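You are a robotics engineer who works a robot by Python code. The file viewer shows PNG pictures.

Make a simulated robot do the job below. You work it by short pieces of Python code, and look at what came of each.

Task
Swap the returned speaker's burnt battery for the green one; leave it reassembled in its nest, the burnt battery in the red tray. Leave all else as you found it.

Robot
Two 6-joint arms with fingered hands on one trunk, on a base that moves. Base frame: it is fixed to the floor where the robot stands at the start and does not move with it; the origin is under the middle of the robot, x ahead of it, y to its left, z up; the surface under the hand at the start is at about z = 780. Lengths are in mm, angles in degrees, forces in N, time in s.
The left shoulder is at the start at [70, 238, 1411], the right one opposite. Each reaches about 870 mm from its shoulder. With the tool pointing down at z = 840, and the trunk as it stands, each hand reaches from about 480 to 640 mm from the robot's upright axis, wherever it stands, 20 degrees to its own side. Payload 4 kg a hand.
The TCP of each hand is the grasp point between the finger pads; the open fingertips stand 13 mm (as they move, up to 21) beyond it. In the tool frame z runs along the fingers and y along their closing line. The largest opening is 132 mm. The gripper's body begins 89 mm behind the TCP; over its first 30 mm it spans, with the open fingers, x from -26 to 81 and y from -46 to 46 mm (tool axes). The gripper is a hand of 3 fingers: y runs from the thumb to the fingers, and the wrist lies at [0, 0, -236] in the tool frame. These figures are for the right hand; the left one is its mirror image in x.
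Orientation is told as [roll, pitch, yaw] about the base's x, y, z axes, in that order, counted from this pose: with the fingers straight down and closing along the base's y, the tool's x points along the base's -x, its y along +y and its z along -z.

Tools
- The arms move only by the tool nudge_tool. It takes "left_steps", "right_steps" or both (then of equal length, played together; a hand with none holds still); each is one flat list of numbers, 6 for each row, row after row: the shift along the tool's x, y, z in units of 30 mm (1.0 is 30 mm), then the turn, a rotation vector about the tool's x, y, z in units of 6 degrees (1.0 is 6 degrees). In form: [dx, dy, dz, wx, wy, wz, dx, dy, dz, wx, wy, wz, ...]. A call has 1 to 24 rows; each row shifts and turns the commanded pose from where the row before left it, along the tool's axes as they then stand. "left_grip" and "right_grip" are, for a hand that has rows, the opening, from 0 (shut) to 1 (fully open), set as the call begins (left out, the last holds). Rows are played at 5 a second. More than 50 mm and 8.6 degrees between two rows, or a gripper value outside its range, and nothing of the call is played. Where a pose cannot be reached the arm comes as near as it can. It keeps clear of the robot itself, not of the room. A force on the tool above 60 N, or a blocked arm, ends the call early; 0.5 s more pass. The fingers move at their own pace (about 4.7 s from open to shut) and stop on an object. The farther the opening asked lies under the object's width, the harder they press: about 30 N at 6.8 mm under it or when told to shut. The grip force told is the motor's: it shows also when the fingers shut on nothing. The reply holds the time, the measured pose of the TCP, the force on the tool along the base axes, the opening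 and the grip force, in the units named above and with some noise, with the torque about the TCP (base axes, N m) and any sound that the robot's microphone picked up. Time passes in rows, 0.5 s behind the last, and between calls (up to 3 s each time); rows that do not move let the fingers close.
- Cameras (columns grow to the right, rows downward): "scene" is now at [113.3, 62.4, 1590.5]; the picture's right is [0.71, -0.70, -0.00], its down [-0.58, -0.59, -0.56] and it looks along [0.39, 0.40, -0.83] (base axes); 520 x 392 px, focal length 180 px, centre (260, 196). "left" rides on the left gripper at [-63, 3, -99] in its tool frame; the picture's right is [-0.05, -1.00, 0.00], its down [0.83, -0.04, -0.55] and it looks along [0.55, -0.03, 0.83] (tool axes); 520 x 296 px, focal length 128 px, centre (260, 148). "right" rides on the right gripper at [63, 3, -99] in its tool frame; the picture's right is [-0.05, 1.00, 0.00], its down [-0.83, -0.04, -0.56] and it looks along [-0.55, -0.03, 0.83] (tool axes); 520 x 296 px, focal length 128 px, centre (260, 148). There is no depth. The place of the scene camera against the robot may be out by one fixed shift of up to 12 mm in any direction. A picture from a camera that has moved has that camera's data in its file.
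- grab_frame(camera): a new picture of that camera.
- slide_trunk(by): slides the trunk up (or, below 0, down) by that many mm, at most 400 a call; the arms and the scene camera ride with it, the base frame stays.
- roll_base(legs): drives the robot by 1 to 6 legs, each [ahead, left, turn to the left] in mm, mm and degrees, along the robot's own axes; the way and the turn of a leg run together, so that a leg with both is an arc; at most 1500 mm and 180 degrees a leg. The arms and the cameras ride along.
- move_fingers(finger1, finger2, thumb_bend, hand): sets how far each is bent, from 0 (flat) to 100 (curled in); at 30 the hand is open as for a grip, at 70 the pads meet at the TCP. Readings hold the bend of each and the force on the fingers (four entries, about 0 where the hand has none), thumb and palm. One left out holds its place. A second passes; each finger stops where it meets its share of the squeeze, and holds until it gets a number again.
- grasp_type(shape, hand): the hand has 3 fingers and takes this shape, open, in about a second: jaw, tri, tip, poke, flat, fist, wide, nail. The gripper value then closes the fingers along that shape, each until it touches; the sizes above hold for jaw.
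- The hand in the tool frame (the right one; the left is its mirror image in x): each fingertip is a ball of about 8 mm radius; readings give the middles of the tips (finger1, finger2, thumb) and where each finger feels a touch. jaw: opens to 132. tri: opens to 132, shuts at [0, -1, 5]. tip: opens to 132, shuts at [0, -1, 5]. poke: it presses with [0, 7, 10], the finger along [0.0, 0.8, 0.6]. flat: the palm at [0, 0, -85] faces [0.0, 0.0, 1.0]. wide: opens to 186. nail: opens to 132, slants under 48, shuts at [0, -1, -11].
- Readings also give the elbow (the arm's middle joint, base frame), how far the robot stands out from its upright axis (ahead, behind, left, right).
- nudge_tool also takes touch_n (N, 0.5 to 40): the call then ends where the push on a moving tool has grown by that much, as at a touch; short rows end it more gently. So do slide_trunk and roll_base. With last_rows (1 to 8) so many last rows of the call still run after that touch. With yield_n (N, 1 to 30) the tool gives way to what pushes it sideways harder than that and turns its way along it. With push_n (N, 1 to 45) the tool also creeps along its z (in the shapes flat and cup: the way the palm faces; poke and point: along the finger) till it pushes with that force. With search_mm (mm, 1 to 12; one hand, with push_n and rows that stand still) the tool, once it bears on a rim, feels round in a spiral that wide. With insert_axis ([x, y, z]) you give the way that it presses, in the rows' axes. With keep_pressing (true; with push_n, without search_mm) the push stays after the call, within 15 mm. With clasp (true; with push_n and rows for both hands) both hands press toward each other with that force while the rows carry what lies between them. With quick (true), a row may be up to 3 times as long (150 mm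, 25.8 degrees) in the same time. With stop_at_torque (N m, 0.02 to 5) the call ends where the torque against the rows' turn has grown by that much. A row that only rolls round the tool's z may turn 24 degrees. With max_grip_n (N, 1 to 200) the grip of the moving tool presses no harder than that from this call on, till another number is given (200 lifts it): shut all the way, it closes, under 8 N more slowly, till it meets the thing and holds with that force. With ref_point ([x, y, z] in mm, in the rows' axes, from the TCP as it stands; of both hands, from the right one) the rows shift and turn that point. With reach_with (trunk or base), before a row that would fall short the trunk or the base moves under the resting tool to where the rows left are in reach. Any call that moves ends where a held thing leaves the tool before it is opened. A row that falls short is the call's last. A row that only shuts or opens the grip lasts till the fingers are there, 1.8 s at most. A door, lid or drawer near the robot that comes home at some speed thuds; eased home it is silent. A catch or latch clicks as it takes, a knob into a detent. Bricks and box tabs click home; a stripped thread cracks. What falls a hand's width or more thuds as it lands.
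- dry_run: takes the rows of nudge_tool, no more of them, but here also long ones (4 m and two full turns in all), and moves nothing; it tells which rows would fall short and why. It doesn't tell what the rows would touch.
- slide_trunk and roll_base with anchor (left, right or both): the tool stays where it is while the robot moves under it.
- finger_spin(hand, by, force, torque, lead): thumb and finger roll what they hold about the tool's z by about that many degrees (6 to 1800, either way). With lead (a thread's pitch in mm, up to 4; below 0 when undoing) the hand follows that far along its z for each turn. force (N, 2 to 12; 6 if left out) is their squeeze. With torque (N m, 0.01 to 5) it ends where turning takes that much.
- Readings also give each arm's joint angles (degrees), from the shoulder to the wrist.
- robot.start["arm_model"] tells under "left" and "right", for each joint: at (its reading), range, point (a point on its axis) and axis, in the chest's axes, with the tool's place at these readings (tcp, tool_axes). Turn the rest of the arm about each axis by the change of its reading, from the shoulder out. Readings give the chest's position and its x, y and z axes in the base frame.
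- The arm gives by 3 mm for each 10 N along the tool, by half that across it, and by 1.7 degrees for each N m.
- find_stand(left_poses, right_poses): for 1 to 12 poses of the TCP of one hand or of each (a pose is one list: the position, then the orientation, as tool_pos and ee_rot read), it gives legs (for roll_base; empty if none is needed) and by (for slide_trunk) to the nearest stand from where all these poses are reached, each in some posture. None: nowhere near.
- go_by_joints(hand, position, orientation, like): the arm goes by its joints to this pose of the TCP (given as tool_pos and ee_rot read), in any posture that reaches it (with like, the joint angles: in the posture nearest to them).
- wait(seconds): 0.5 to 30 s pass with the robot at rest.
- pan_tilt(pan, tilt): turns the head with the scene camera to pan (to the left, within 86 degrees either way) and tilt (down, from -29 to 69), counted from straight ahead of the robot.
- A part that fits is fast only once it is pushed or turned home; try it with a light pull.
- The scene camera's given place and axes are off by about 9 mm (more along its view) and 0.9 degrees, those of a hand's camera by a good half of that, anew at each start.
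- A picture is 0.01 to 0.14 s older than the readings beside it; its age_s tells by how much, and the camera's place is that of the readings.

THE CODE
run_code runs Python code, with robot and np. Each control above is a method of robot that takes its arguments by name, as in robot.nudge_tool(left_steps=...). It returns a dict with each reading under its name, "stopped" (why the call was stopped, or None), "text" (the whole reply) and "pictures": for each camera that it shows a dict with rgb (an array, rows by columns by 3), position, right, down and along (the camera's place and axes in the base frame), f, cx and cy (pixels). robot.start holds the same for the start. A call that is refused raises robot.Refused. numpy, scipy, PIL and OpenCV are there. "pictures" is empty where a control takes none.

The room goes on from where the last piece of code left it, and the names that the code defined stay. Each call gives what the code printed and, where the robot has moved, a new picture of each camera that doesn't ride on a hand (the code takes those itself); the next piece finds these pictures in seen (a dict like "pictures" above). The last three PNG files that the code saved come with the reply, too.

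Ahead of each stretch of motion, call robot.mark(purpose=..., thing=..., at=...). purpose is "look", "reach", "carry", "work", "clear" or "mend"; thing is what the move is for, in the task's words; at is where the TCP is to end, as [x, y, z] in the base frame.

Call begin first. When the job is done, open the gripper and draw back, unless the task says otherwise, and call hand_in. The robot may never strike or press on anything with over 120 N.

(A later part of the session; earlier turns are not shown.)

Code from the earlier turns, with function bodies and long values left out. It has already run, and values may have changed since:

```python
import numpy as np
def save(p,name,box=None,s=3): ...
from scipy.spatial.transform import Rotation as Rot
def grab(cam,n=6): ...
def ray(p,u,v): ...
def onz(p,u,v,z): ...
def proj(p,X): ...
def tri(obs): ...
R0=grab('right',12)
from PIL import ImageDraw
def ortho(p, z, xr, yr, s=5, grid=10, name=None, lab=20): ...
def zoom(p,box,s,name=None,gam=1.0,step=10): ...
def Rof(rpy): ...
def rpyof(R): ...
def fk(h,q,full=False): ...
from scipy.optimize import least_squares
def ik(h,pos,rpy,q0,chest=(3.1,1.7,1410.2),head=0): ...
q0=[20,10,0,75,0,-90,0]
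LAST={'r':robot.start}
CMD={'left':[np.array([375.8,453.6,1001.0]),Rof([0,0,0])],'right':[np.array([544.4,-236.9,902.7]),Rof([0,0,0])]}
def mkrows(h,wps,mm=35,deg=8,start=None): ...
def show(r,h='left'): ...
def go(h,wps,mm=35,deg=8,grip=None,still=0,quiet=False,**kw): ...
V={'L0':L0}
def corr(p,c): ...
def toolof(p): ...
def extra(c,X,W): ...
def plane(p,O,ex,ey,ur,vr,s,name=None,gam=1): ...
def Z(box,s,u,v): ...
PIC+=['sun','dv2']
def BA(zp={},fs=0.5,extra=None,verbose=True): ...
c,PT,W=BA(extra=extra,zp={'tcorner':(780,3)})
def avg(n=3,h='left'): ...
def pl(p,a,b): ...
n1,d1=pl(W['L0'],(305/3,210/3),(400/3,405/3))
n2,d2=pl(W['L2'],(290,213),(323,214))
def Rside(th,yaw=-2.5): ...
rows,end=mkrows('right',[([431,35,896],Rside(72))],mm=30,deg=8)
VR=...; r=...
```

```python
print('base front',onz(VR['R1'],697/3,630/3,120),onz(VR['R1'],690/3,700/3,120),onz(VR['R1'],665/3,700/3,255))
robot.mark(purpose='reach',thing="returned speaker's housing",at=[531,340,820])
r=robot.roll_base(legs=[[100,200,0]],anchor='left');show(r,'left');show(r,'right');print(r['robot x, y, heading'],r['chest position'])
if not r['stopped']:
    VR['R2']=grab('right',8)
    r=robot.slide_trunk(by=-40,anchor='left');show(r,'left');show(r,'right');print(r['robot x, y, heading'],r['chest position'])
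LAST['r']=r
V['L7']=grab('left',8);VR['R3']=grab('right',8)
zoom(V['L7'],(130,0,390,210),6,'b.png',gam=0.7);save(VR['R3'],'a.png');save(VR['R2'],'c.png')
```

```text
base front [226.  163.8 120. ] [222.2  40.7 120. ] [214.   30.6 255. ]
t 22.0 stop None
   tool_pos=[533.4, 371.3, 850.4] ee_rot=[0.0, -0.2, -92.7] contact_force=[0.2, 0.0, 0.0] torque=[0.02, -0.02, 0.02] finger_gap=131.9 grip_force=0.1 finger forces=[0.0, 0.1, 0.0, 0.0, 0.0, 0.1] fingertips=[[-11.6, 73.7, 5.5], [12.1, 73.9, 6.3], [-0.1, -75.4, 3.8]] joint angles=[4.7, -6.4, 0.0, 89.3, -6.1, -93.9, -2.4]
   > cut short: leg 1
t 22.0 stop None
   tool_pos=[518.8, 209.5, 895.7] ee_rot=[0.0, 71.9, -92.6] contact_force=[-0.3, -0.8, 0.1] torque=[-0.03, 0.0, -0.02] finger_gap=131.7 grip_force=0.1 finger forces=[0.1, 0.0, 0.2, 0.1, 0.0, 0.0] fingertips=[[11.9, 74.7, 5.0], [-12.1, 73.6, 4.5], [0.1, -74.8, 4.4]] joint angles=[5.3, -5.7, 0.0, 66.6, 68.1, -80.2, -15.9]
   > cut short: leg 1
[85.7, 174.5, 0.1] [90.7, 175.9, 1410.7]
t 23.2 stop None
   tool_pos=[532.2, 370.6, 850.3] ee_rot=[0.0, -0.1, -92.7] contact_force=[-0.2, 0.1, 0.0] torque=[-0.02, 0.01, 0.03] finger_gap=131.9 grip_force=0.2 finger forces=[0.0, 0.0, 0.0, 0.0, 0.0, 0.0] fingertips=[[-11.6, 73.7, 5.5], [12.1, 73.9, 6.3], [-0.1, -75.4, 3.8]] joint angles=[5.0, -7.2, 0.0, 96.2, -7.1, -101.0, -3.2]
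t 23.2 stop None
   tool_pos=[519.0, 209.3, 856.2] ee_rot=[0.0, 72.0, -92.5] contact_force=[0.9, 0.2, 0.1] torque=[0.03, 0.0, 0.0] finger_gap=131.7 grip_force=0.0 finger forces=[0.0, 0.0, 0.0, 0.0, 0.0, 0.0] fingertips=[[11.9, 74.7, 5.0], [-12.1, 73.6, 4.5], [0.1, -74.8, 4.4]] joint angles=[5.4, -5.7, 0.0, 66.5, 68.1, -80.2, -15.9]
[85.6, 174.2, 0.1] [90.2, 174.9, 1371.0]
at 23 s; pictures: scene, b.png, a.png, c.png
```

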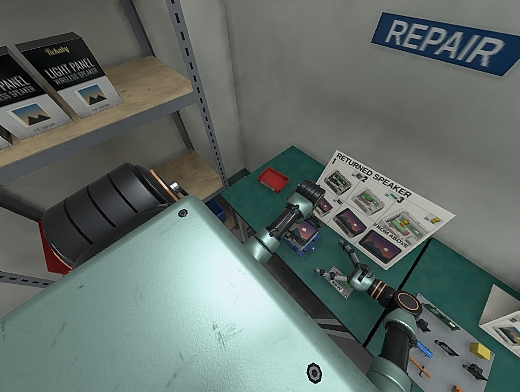

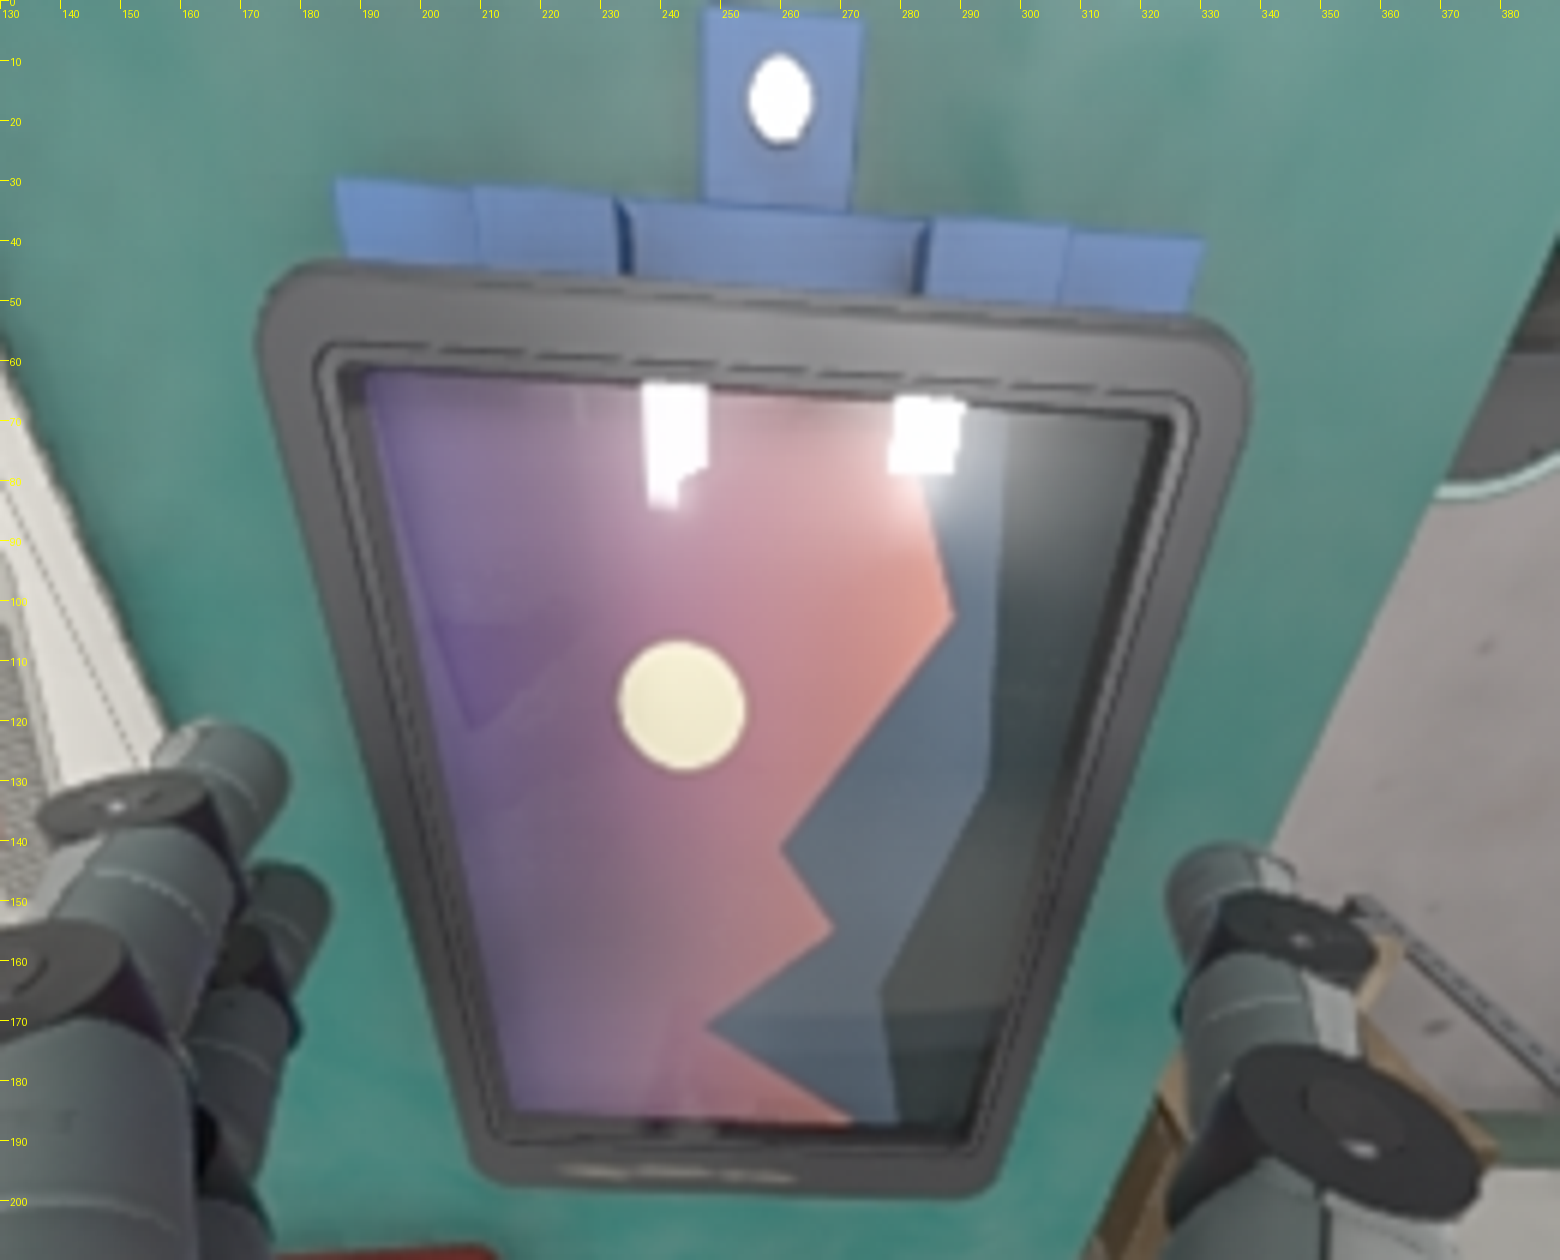

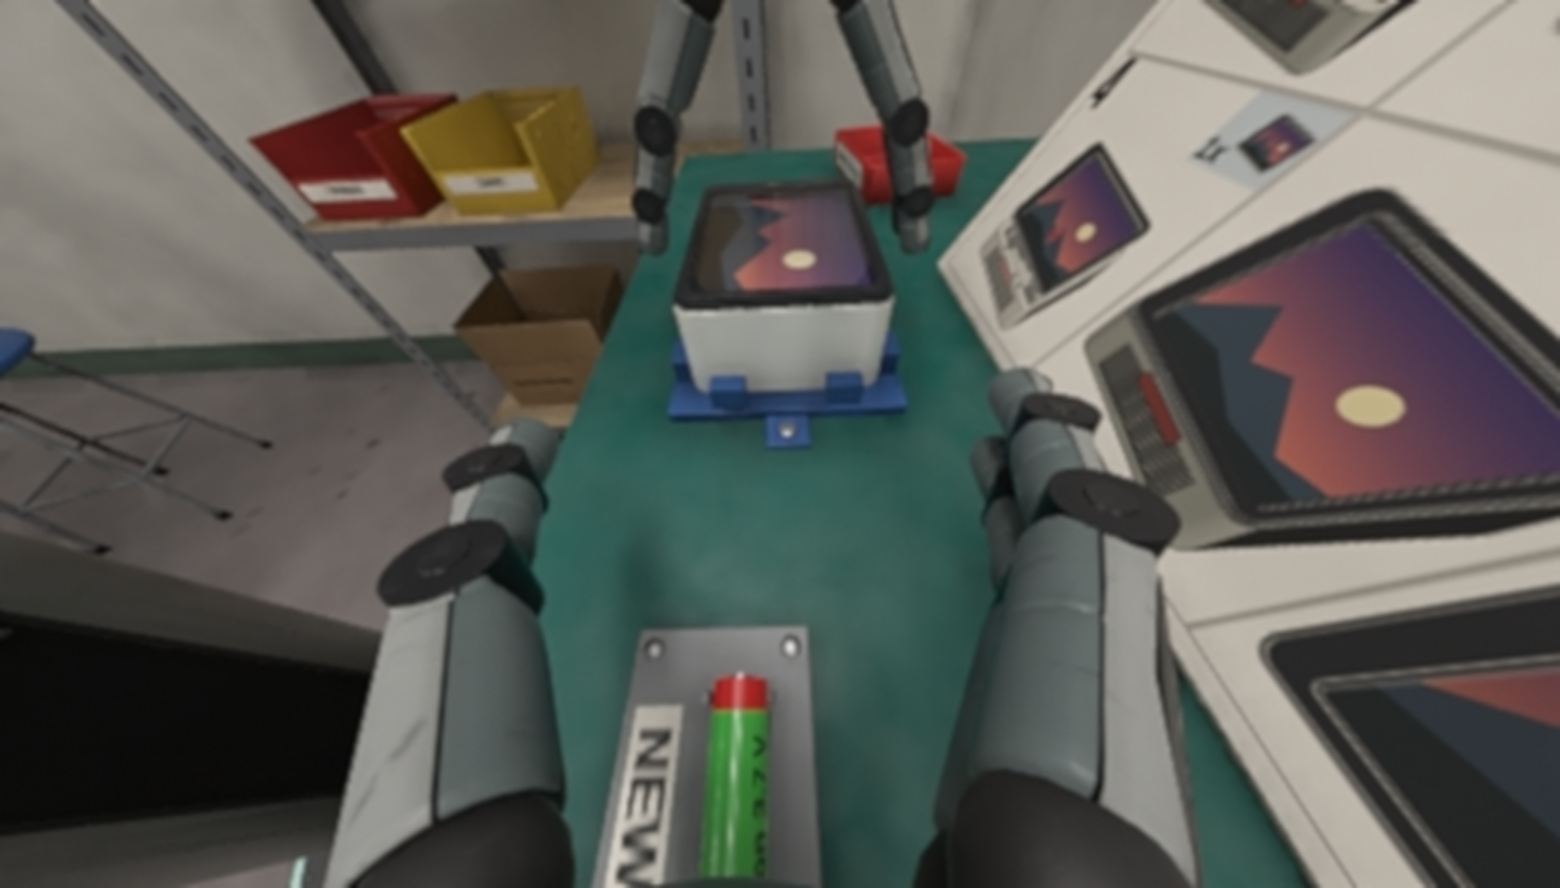

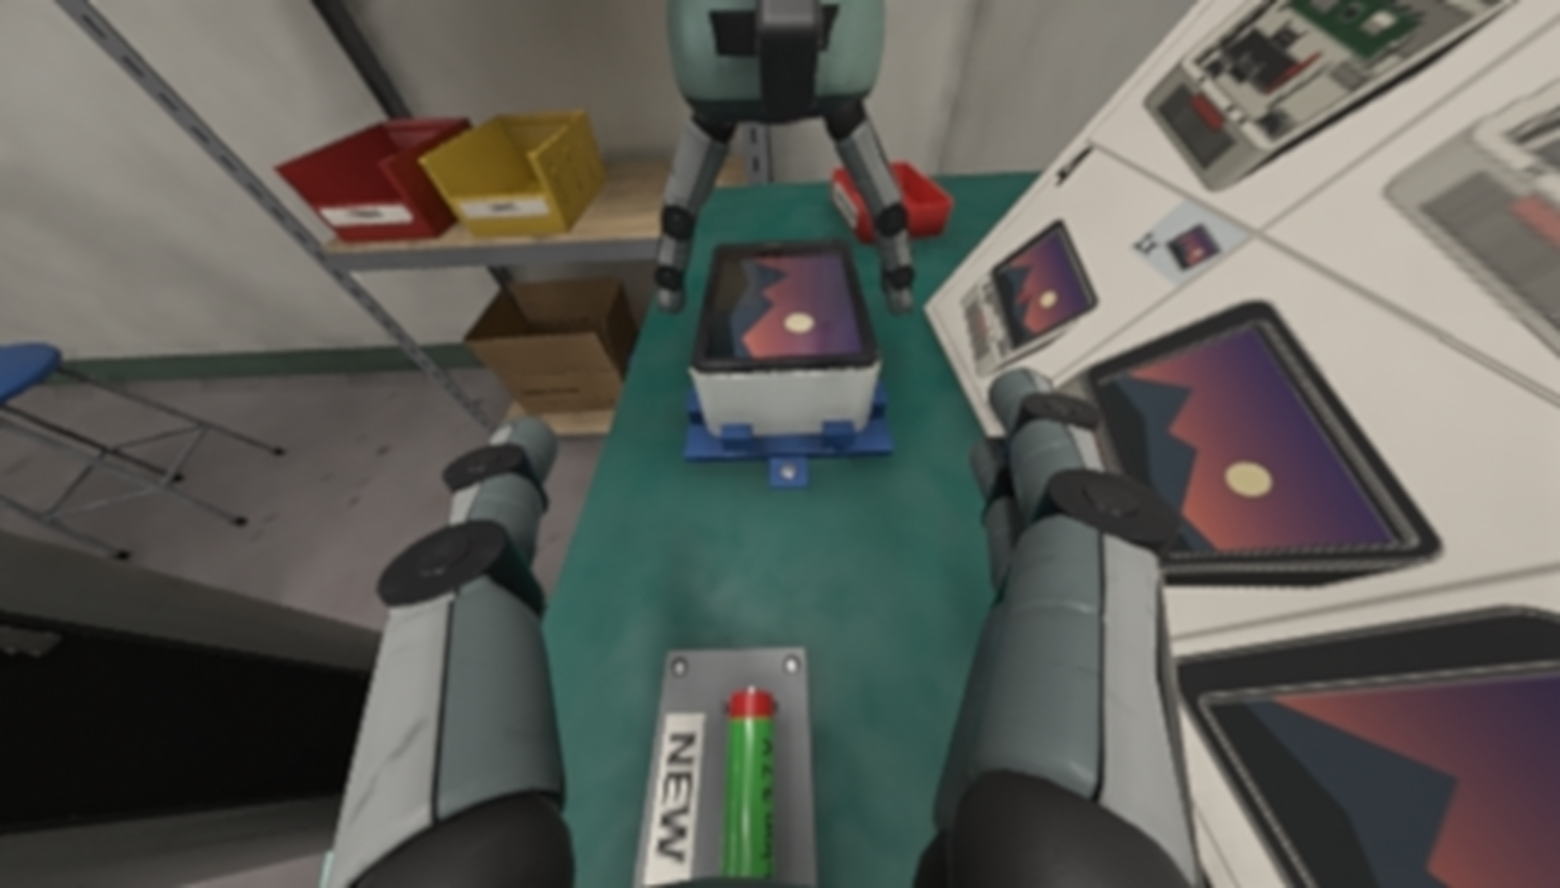

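```python
CMD['right'][0]=np.array([518.9,209.4,856.0]);CMD['left'][0]=np.array([532.6,370.6,850.2])
rows,end=mkrows('right',[([531,340,822],Rside(72))],mm=20,deg=8)
print(len(rows),robot.dry_run(right_steps=[float(x) for x in rows.ravel()])['text'])
ch=(90.2,174.9,1371)
print('  R',*ik('right',(531,340,822),rpyof(Rside(72)),[25,0,0,60,0,-70,0],chest=ch))
for pos in [(532,373,900),(532,385,805),(520,560,800),(670,640,820),(660,630,830),(670,640,890)]:
    print('  L',pos,*ik('left',pos,[0,0,-92.5],q0,chest=ch))
zoom(VR['R3'],(205,50,325,155),12,'a.png',gam=0.7,step=5)
zoom(VR['R3'],(150,110,370,296),7,'b.png',gam=0.7)
zoom(VR['R2'],(205,70,325,170),12,'c.png',gam=0.7,step=5)
```

```text
7 right hand would fall short: row 3, 4, 5, 6, 7 (row 3: the arm would meet the robot's body; short by 18.0 mm and 0.0 degrees; no clear posture reaches the last pose from here; it does with the base 141.0 mm ahead and 141.0 to the left; with reach_with the robot looks for a place from which the rows are in reach)
right fingertips at the last pose, as now bent (base frame): [[604.0, 344.0, 833.0], [604.0, 337.0, 810.0], [455.0, 346.0, 822.0]]
  R [ 19.7 -17.4   0.   33.9  65.2 -63.8 -29.4] 0.0 [ 289.    31.9 1093.7]
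  L (532, 373, 900) [   6.7   -7.9    0.   102.6   -8.2 -109.3   -4.3] 0.0 [ 224.5  367.7 1060. ]
  L (532, 385, 805) [  5.   -4.2   0.   87.6  -4.1 -92.7  -2.3] 0.0 [ 215.5  388.1 1056. ]
  L (520, 560, 800) [  3.7  22.5   0.   83.   22.5 -87.4  -5.2] 0.0 [ 207.   534.  1078.4]
  L (670, 640, 820) [ 52.5  20.9   0.   10.8  13.8 -65.4 -25.1] 4.3 [ 413.3  525.5 1213.7]
  L (660, 630, 830) [ 41.5  21.2   0.   32.2  16.2 -76.4 -20.9] 0.0 [ 378.1  527.5 1168.5]
  L (670, 640, 890) [ 40.9  23.7   0.   43.6  17.7 -87.2 -19.4] 0.0 [ 372.5  540.  1170.1]
at 23 s; pictures: scene, a.png, b.png, c.png
```

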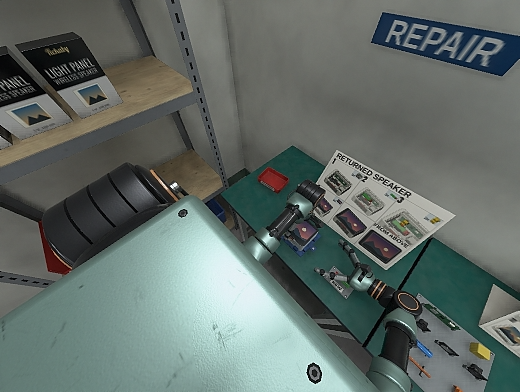

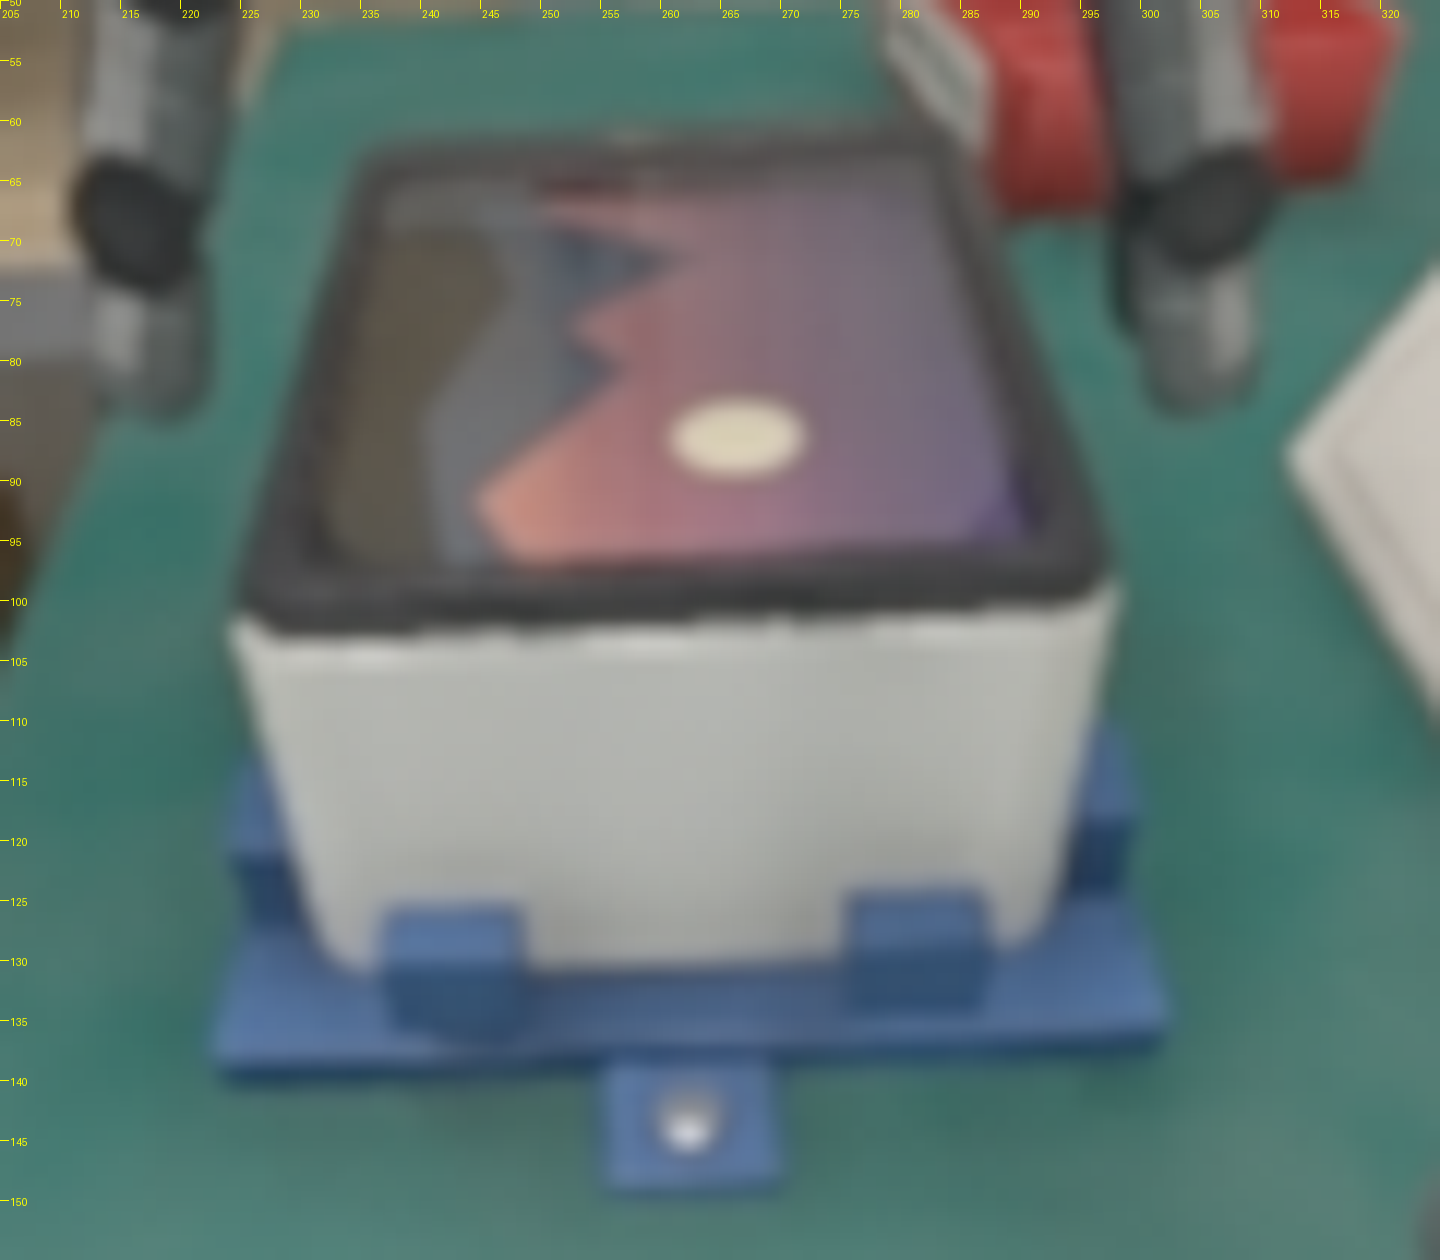

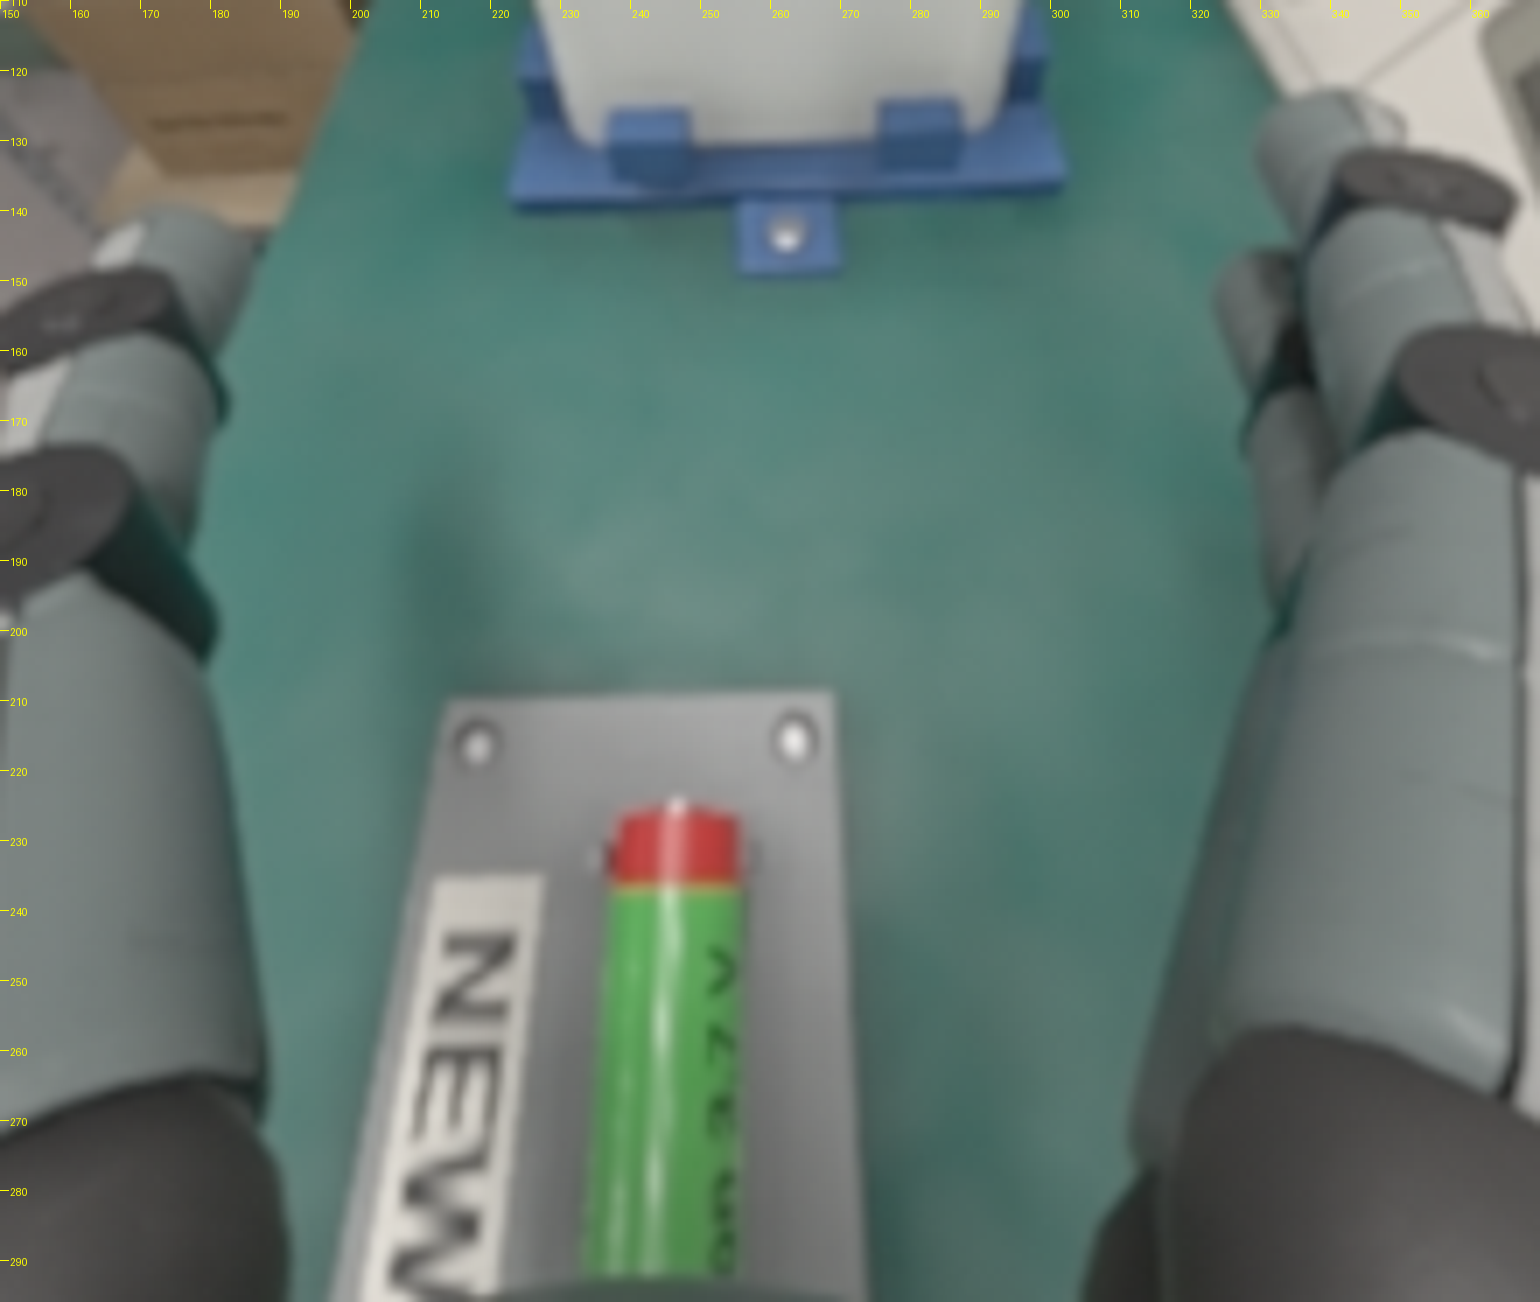

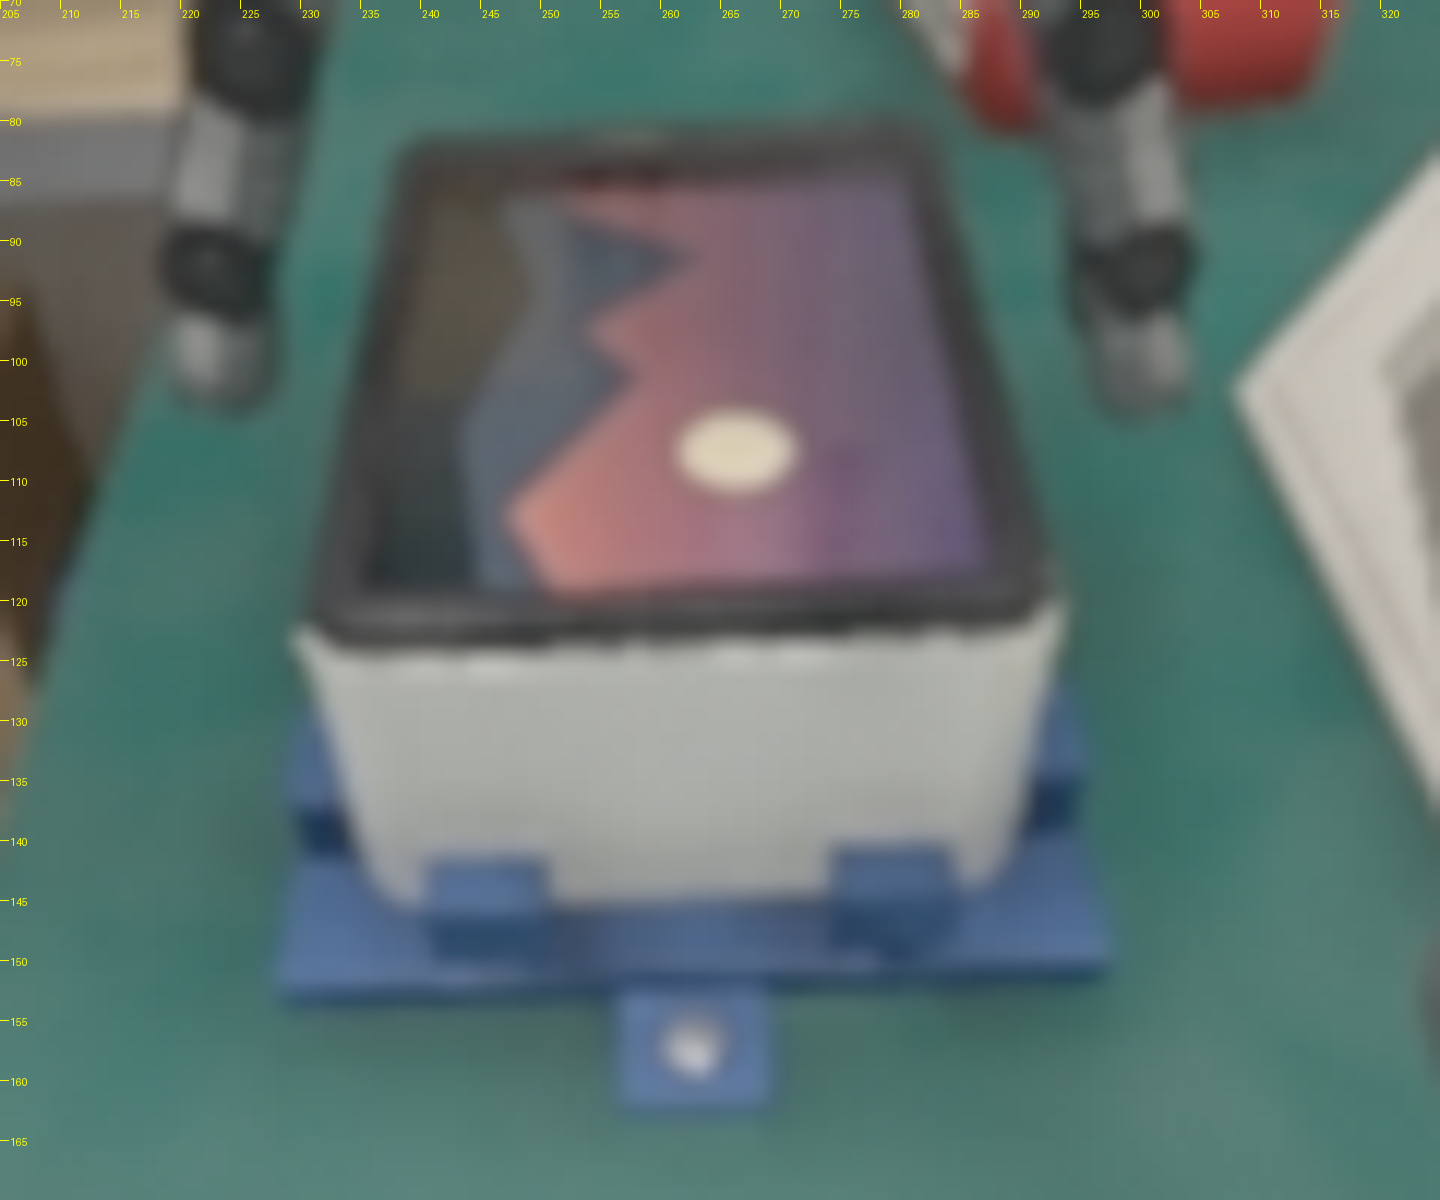

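```python
def dry(h,wps,mm=20,deg=8,other=None,pr=True):
    rows,end=mkrows(h,wps,mm,deg)
    t=robot.dry_run(**{h+'_steps':[float(x) for x in rows.ravel()]})['text'].split('\n')[0]
    if pr: print(len(rows),t)
    return t
qR=[5.4,-5.7,0,66.5,68,-80,-16]
for pos in [(519,240,856),(519,250,856),(519,260,856),(400,240,856),(400,260,856),(600,260,900),(600,280,900),(640,300,950),(400,240,750),(400,260,750),(400,280,750)]:
    print(pos,*ik('right',pos,rpyof(Rside(72)),qR,chest=ch));dry('right',[(pos,None)],mm=500)
for pos in [(532,360,850),(532,350,850),(532,340,850),(640,340,900),(640,320,900),(700,300,950),(700,280,950),(532,373,900),(532,373,930)]:
    print(pos,*ik('left',pos,[0,0,-92.5],q0,chest=ch));dry('left',[(pos,None)],mm=500)
```

```text
(519, 240, 856) [  6.3  -9.4   0.   64.1  65.  -78.  -16.5] 0.0 [ 222.2  -11.6 1060.4]
1 every row is in reach
(519, 250, 856) [  6.5 -10.5   0.   63.5  64.  -77.3 -16.6] 0.0 [ 223.2   -5.4 1061.7]
1 right hand would fall short: row 1 (row 1: the arm would meet the robot's body; short by 5.0 mm and 0.0 degrees; the last pose is in reach with the trunk moved by 50.0 mm; with reach_with the robot looks for a place from which the rows are in reach)
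(519, 260, 856) [  6.7 -11.6   0.   62.8  63.  -76.6 -16.8] 0.0 [ 224.3    0.8 1063.2]
1 right hand would fall short: row 1 (row 1: the arm would meet the robot's body; short by 15.0 mm and 0.0 degrees; the last pose is in reach with the trunk moved by -700.0 mm; with reach_with the robot looks for a place from which the rows are in reach)
(400, 240, 856) [-15.6 -12.3   0.   85.9  61.4 -81.  -17.6] 0.0 [ 102.6    4.2 1061.4]
1 right hand would fall short: row 1 (row 1: the arm would meet the robot's body; short by 36.0 mm and 0.0 degrees; the last pose is in reach with the trunk moved by 50.0 mm; with reach_with the robot looks for a place from which the rows are in reach)
(400, 260, 856) [-15.4 -15.2   0.   84.9  58.6 -80.3 -18.3] 0.0 [ 104.5   20.1 1065.1]
1 right hand would fall short: row 1 (row 1: the arm would meet the robot's body; short by 63.0 mm and 0.0 degrees; the last pose is in reach with the trunk moved by -800.0 mm; with reach_with the robot looks for a place from which the rows are in reach)
(600, 260, 900) [ 20.8 -10.7   0.   52.6  64.4 -76.6 -12.7] 0.0 [ 297.6   -4.6 1087.8]
1 right hand would fall short: row 1 (row 1: the arm would meet the robot's body; short by 28.0 mm and 0.0 degrees; the last pose is in reach with the trunk moved by 50.0 mm; with reach_with the robot looks for a place from which the rows are in reach)
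(600, 280, 900) [ 21.6 -12.7   0.   50.7  63.  -74.9 -13.1] 0.0 [ 300.6    6.4 1091.8]
1 right hand would fall short: row 1 (row 1: the arm would meet the robot's body; short by 56.0 mm and 0.0 degrees; the last pose is in reach with the trunk moved by 50.0 mm; with reach_with the robot looks for a place from which the rows are in reach)
(640, 300, 950) [ 28.5 -14.7   0.   48.9  61.  -75.   -7.3] 0.0 [ 332.3   17.1 1113.6]
1 right hand would fall short: row 1 (row 1: the arm would meet the robot's body; short by 110.0 mm and 0.0 degrees; the last pose is in reach with the trunk moved by 50.0 mm; with reach_with the robot looks for a place from which the rows are in reach)
(400, 240, 750) [ -2.3  -8.3   0.   50.3  71.1 -71.1 -38.5] 0.0 [ 175.   -17.4 1053.3]
1 every row is in reach
(400, 260, 750) [ -1.6 -10.4   0.   48.7  69.8 -69.5 -38.9] 0.0 [ 178.8   -6.3 1055.3]
1 right hand would fall short: row 1 (row 1: the arm would meet the robot's body; short by 8.0 mm and 0.0 degrees; no clear posture reaches the last pose from here; it does with the base 71.0 mm ahead and 71.0 to the left; with reach_with the robot looks for a place from which the rows are in reach)
(400, 280, 750) [ -0.7 -12.3   0.   46.7  68.7 -67.7 -39.6] 0.0 [ 183.7    4.4 1057.9]
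1 right hand would fall short: row 1 (row 1: the arm would meet the robot's body; short by 71.0 mm and 0.0 degrees; no clear posture reaches the last pose from here; it does with the base 71.0 mm ahead and 71.0 to the left; with reach_with the robot looks for a place from which the rows are in reach)
(532, 360, 850) [   5.2   -9.2    0.    95.    -9.2 -100.2   -3.3] 0.0 [ 216.3  360.4 1059.4]
1 every row is in reach
(532, 350, 850) [  5.2 -10.9   0.   94.7 -11.  -99.9  -3.4] 0.0 [ 216.1  350.8 1061.1]
1 left hand would fall short: row 1 (row 1: the arm would meet the robot's body; short by 5.0 mm and 0.0 degrees; the last pose is in reach with the trunk moved by 50.0 mm; with reach_with the robot looks for a place from which the rows are in reach)
(532, 340, 850) [  5.2 -12.6   0.   94.3 -12.7 -99.5  -3.4] 0.0 [ 216.   341.4 1063. ]
1 left hand would fall short: row 1 (row 1: the arm would meet the robot's body; short by 15.0 mm and 0.0 degrees; the last pose is in reach with the trunk moved by 100.0 mm; with reach_with the robot looks for a place from which the rows are in reach)
(640, 340, 900) [  26.5   -9.5    0.    74.7   -8.6 -101.5    0.1] 0.0 [ 325.5  358.5 1102.4]
1 every row is in reach
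(640, 320, 900) [  26.7  -12.1    0.    73.7  -10.9 -100.9    0.9] 0.0 [ 325.6  344.5 1105.5]
1 left hand would fall short: row 1 (row 1: the arm would meet the robot's body; short by 77.0 mm and 0.0 degrees; another posture of the arm reaches the last pose; with reach_with the robot looks for a place from which the rows are in reach)
(700, 300, 950) [  41.4  -12.6    0.    58.5   -9.5 -100.6    4.2] 0.0 [ 387.2  341.5 1157.4]
1 left hand would fall short: row 1 (row 1: the arm would meet the robot's body; short by 148.0 mm and 0.0 degrees; another posture of the arm reaches the last pose; with reach_with the robot looks for a place from which the rows are in reach)
(700, 280, 950) [ 42.2 -14.7   0.   56.6 -10.9 -99.6   5.6] 0.0 [ 388.   330.3 1162.4]
1 left hand would fall short: row 1 (row 1: the arm would meet the robot's body; short by 169.0 mm and 0.0 degrees; another posture of the arm reaches the last pose; with reach_with the robot looks for a place from which the rows are in reach)
(532, 373, 900) [   6.7   -7.9    0.   102.6   -8.2 -109.3   -4.3] 0.0 [ 224.5  367.7 1060. ]
1 every row is in reach
(532, 373, 930) [   8.2   -8.5    0.   106.4   -9.1 -114.5   -5.1] 0.0 [ 232.8  364.3 1062.3]
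1 every row is in reach
at 23 s; pictures: scene
```

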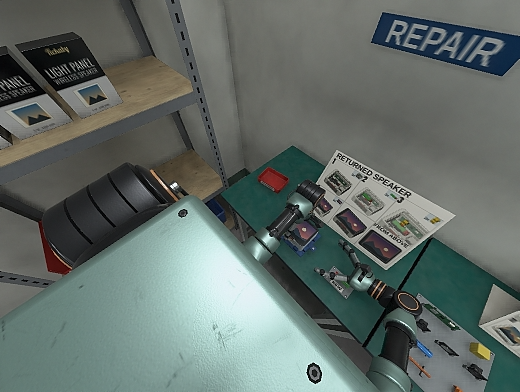

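```python
b3=(205,50);b2=(205,70)
OR={'sun':{'R3':Z(b3,12,737,437),'R2':Z(b2,12,736,451)},
'valley':{'R3':Z(b3,12,470,503),'R2':Z(b2,12,503,517)},
'peak1':{'R3':Z(b3,12,700,262),'R2':Z(b2,12,703,257)},
'peak2':{'R3':Z(b3,12,632,372),'R2':Z(b2,12,645,377)},
'nestNR':{'R3':Z(b3,12,208,1068),'R2':Z(b2,12,272,993)},
'nestFR':{'R3':Z(b3,12,1176,1032),'R2':Z(b2,12,1116,964)},
'screw':{'R3':Z(b3,12,690,1117),'R2':Z(b2,12,694,1045)},
'card':{'R3':Z(b3,12,1283,457),'R2':Z(b2,12,1232,392)}}
TR=[([11.9,74.7,5],Z((150,110),7,1323,150))]+[([0.1,-74.8,4.4],Z((150,110),7,190,266))]+[([-12.1,73.6,4.5],Z((150,110),7,1268,298))]
PR=np.array([519,209.4,856.1]);RR=Rof([0,72,-92.5])
def f(x):
    res=[(proj(corr(VR[k],x),PT[n])-uv)/(0.4 if n in PIC else 1.0) for n in OR for k,uv in OR[n].items()]
    res+=[(proj(corr(VR['R3'],x),PR+RR@np.array(t))-uv)/1.0 for t,uv in TR]
    return np.concatenate(res+[x[:3]/0.5,x[3:6]/4,[x[6]/0.3]])
s=least_squares(f,np.zeros(7));cR=s.x;print(np.round(cR,2).tolist(),s.fun)
WR={k:corr(VR[k],cR) for k in VR}
ex=np.array([np.cos(np.radians(-2.5)),np.sin(np.radians(-2.5)),0]);ey=np.array([-ex[1],ex[0],0]);C0=np.array([532,372.8,0])
def onpl(p,uv,n,d):
    r_=ray(p,*uv);t=(d-n@(p['position']-C0))/(n@r_);X=p['position']+t*r_-C0;return np.array([X@ex,X@ey,X[2]])
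for nm,uv in dict(lidtop=(660,583),seam=(660,622),bottom=(680,965)).items(): print(nm,onpl(WR['R3'],Z(b3,12,*uv),ey,-73.3))
for nm,uv in dict(lidtop=(680,612),seam=(680,641),bottom=(690,902)).items(): print(nm,onpl(WR['R2'],Z(b2,12,*uv),ey,-73.3))
for nm,uv in dict(hl=(228,632),hr=(1122,595),ll=(236,590),lr=(1118,552)).items(): print(nm,onpl(WR['R3'],Z(b3,12,*uv),ey,-64))
im=plane(WR['R3'],C0-73.3*ey,ex,[0,0,1],(-80,80),(775,865),9,gam=0.6)
d=ImageDraw.Draw(im,'RGBA')
for z in range(780,865,5): d.line([(0,(865-z)*9),(im.width,(865-z)*9)],fill=(255,255,0,70));d.text((2,(865-z)*9),str(z))
im.save('a.png')
```

```text
[-0.26, 0.37, -0.37, 2.81, -5.61, -0.32, -0.03] [-0.7 -0.9 -0.3  1.7  0.  -1.2  1.1  1.3  0.1 -1.9  0.4  1.8 -0.8 -1.5
 -0.5  1.8  0.2 -1.1  0.7 -0.3 -0.7  0.2 -0.4  0.7 -0.3  0.7 -0.   0.8
  0.4 -0.6  0.4  0.1  0.  -1.   1.4 -0.1 -0.3  0.  -0.5  0.7 -0.7  0.7
 -1.4 -0.1 -0.1]
lidtop [ -0.9 -73.3 851.1]
seam [ -1.1 -73.3 846. ]
bottom [ -0.5 -73.3 789.8]
lidtop [  0.1 -73.3 853.6]
seam [ -0.  -73.3 848.4]
bottom [ -0.1 -73.3 791.1]
hl [-55.4 -64.  841.5]
hr [ 56.1 -64.  841.1]
ll [-52.9 -64.  847.1]
lr [ 54.4 -64.  846.8]
at 23 s; pictures: a.png
```

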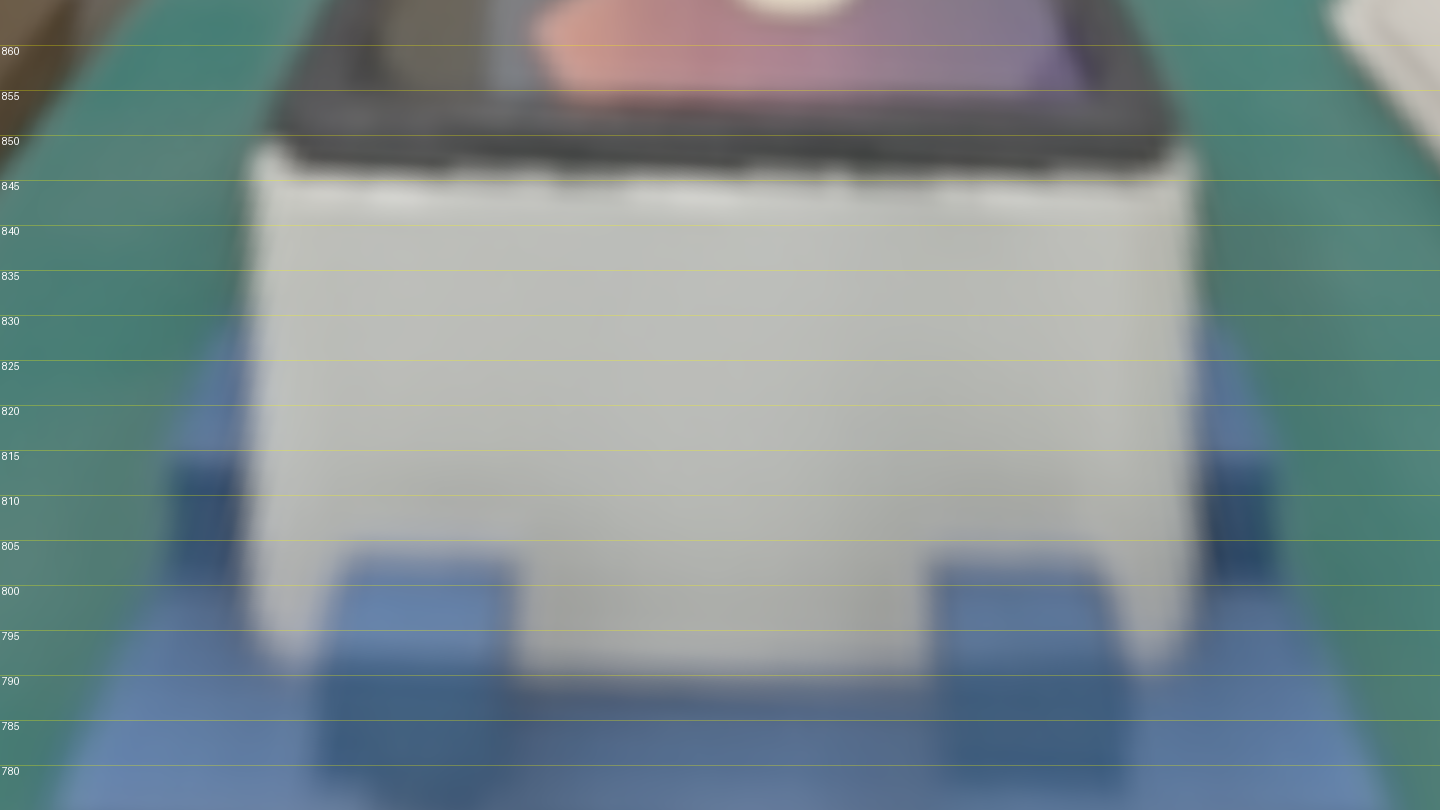

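```python
robot.mark(purpose='mend',thing="returned speaker's lid",at=[532.4,372.8,854.7])
r=go('left',[([532.4,372.8,854.7],None)],mm=3,grip=116/132,still=1)
r=go('left',[],still=6,grip=0.0,max_grip_n=11)
V['L8']=grab('left',8);VR['R4']=grab('right',8)
print(toolof(V['L8'])[0],rpyof(toolof(V['L8'])[1]))
LID0=[CMD['left'][0].copy(),CMD['left'][1].copy()]
zoom(V['L8'],(130,0,390,210),6,'b.png',gam=0.7)
zoom(VR['R4'],(205,50,325,155),12,'a.png',gam=0.7,step=5)
```

```text
t 24.3 stop None
   tool_pos=[532.1, 374.1, 855.2] ee_rot=[0.0, -0.2, -92.7] contact_force=[-1.3, -0.9, -0.6] torque=[-0.01, 0.0, -0.01] finger_gap=118.1 grip_force=14.4 finger forces=[0.6, 0.5, 0.0, 0.0, 1.9, 0.0] fingertips=[[-11.6, 60.6, 6.9], [12.0, 60.6, 7.4], [0.5, -61.0, 5.7]] joint angles=[5.0, -6.8, 0.0, 96.9, -6.7, -101.8, -3.3]
   > left_touch: [[-11.8, 53.6, 7.1], [11.5, 54.6, 6.5], [0.4, -54.4, 4.8]]
   > left joints allow a turn about the tool's z of: [160.0, -170.0]
t 26.0 stop None
   tool_pos=[532.6, 374.1, 853.4] ee_rot=[0.1, -0.2, -92.7] contact_force=[-0.4, 0.5, 0.0] torque=[-0.01, -0.02, -0.02] finger_gap=106.9 grip_force=10.8 finger forces=[3.6, 4.4, 0.0, 0.1, 8.6, 0.1] fingertips=[[-12.2, 59.6, 6.2], [12.3, 60.5, 6.3], [-0.1, -59.8, 5.4]] joint angles=[4.9, -6.8, 0.0, 96.8, -6.7, -101.6, -3.2]
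   > left_mean force: [-0.45, 0.18, 0.03]
   > left_touch: [[-12.2, 54.3, 5.6], [11.4, 53.2, 5.9], [0.7, -53.7, 3.6]]
   > right_mean force: [0.04, -0.17, -0.12]
   > left joints allow a turn about the tool's z of: [160.0, -170.0]
[531.5 373.  856. ] [  0.1  -0.2 -92.4]
at 26 s; pictures: scene, b.png, a.png
```

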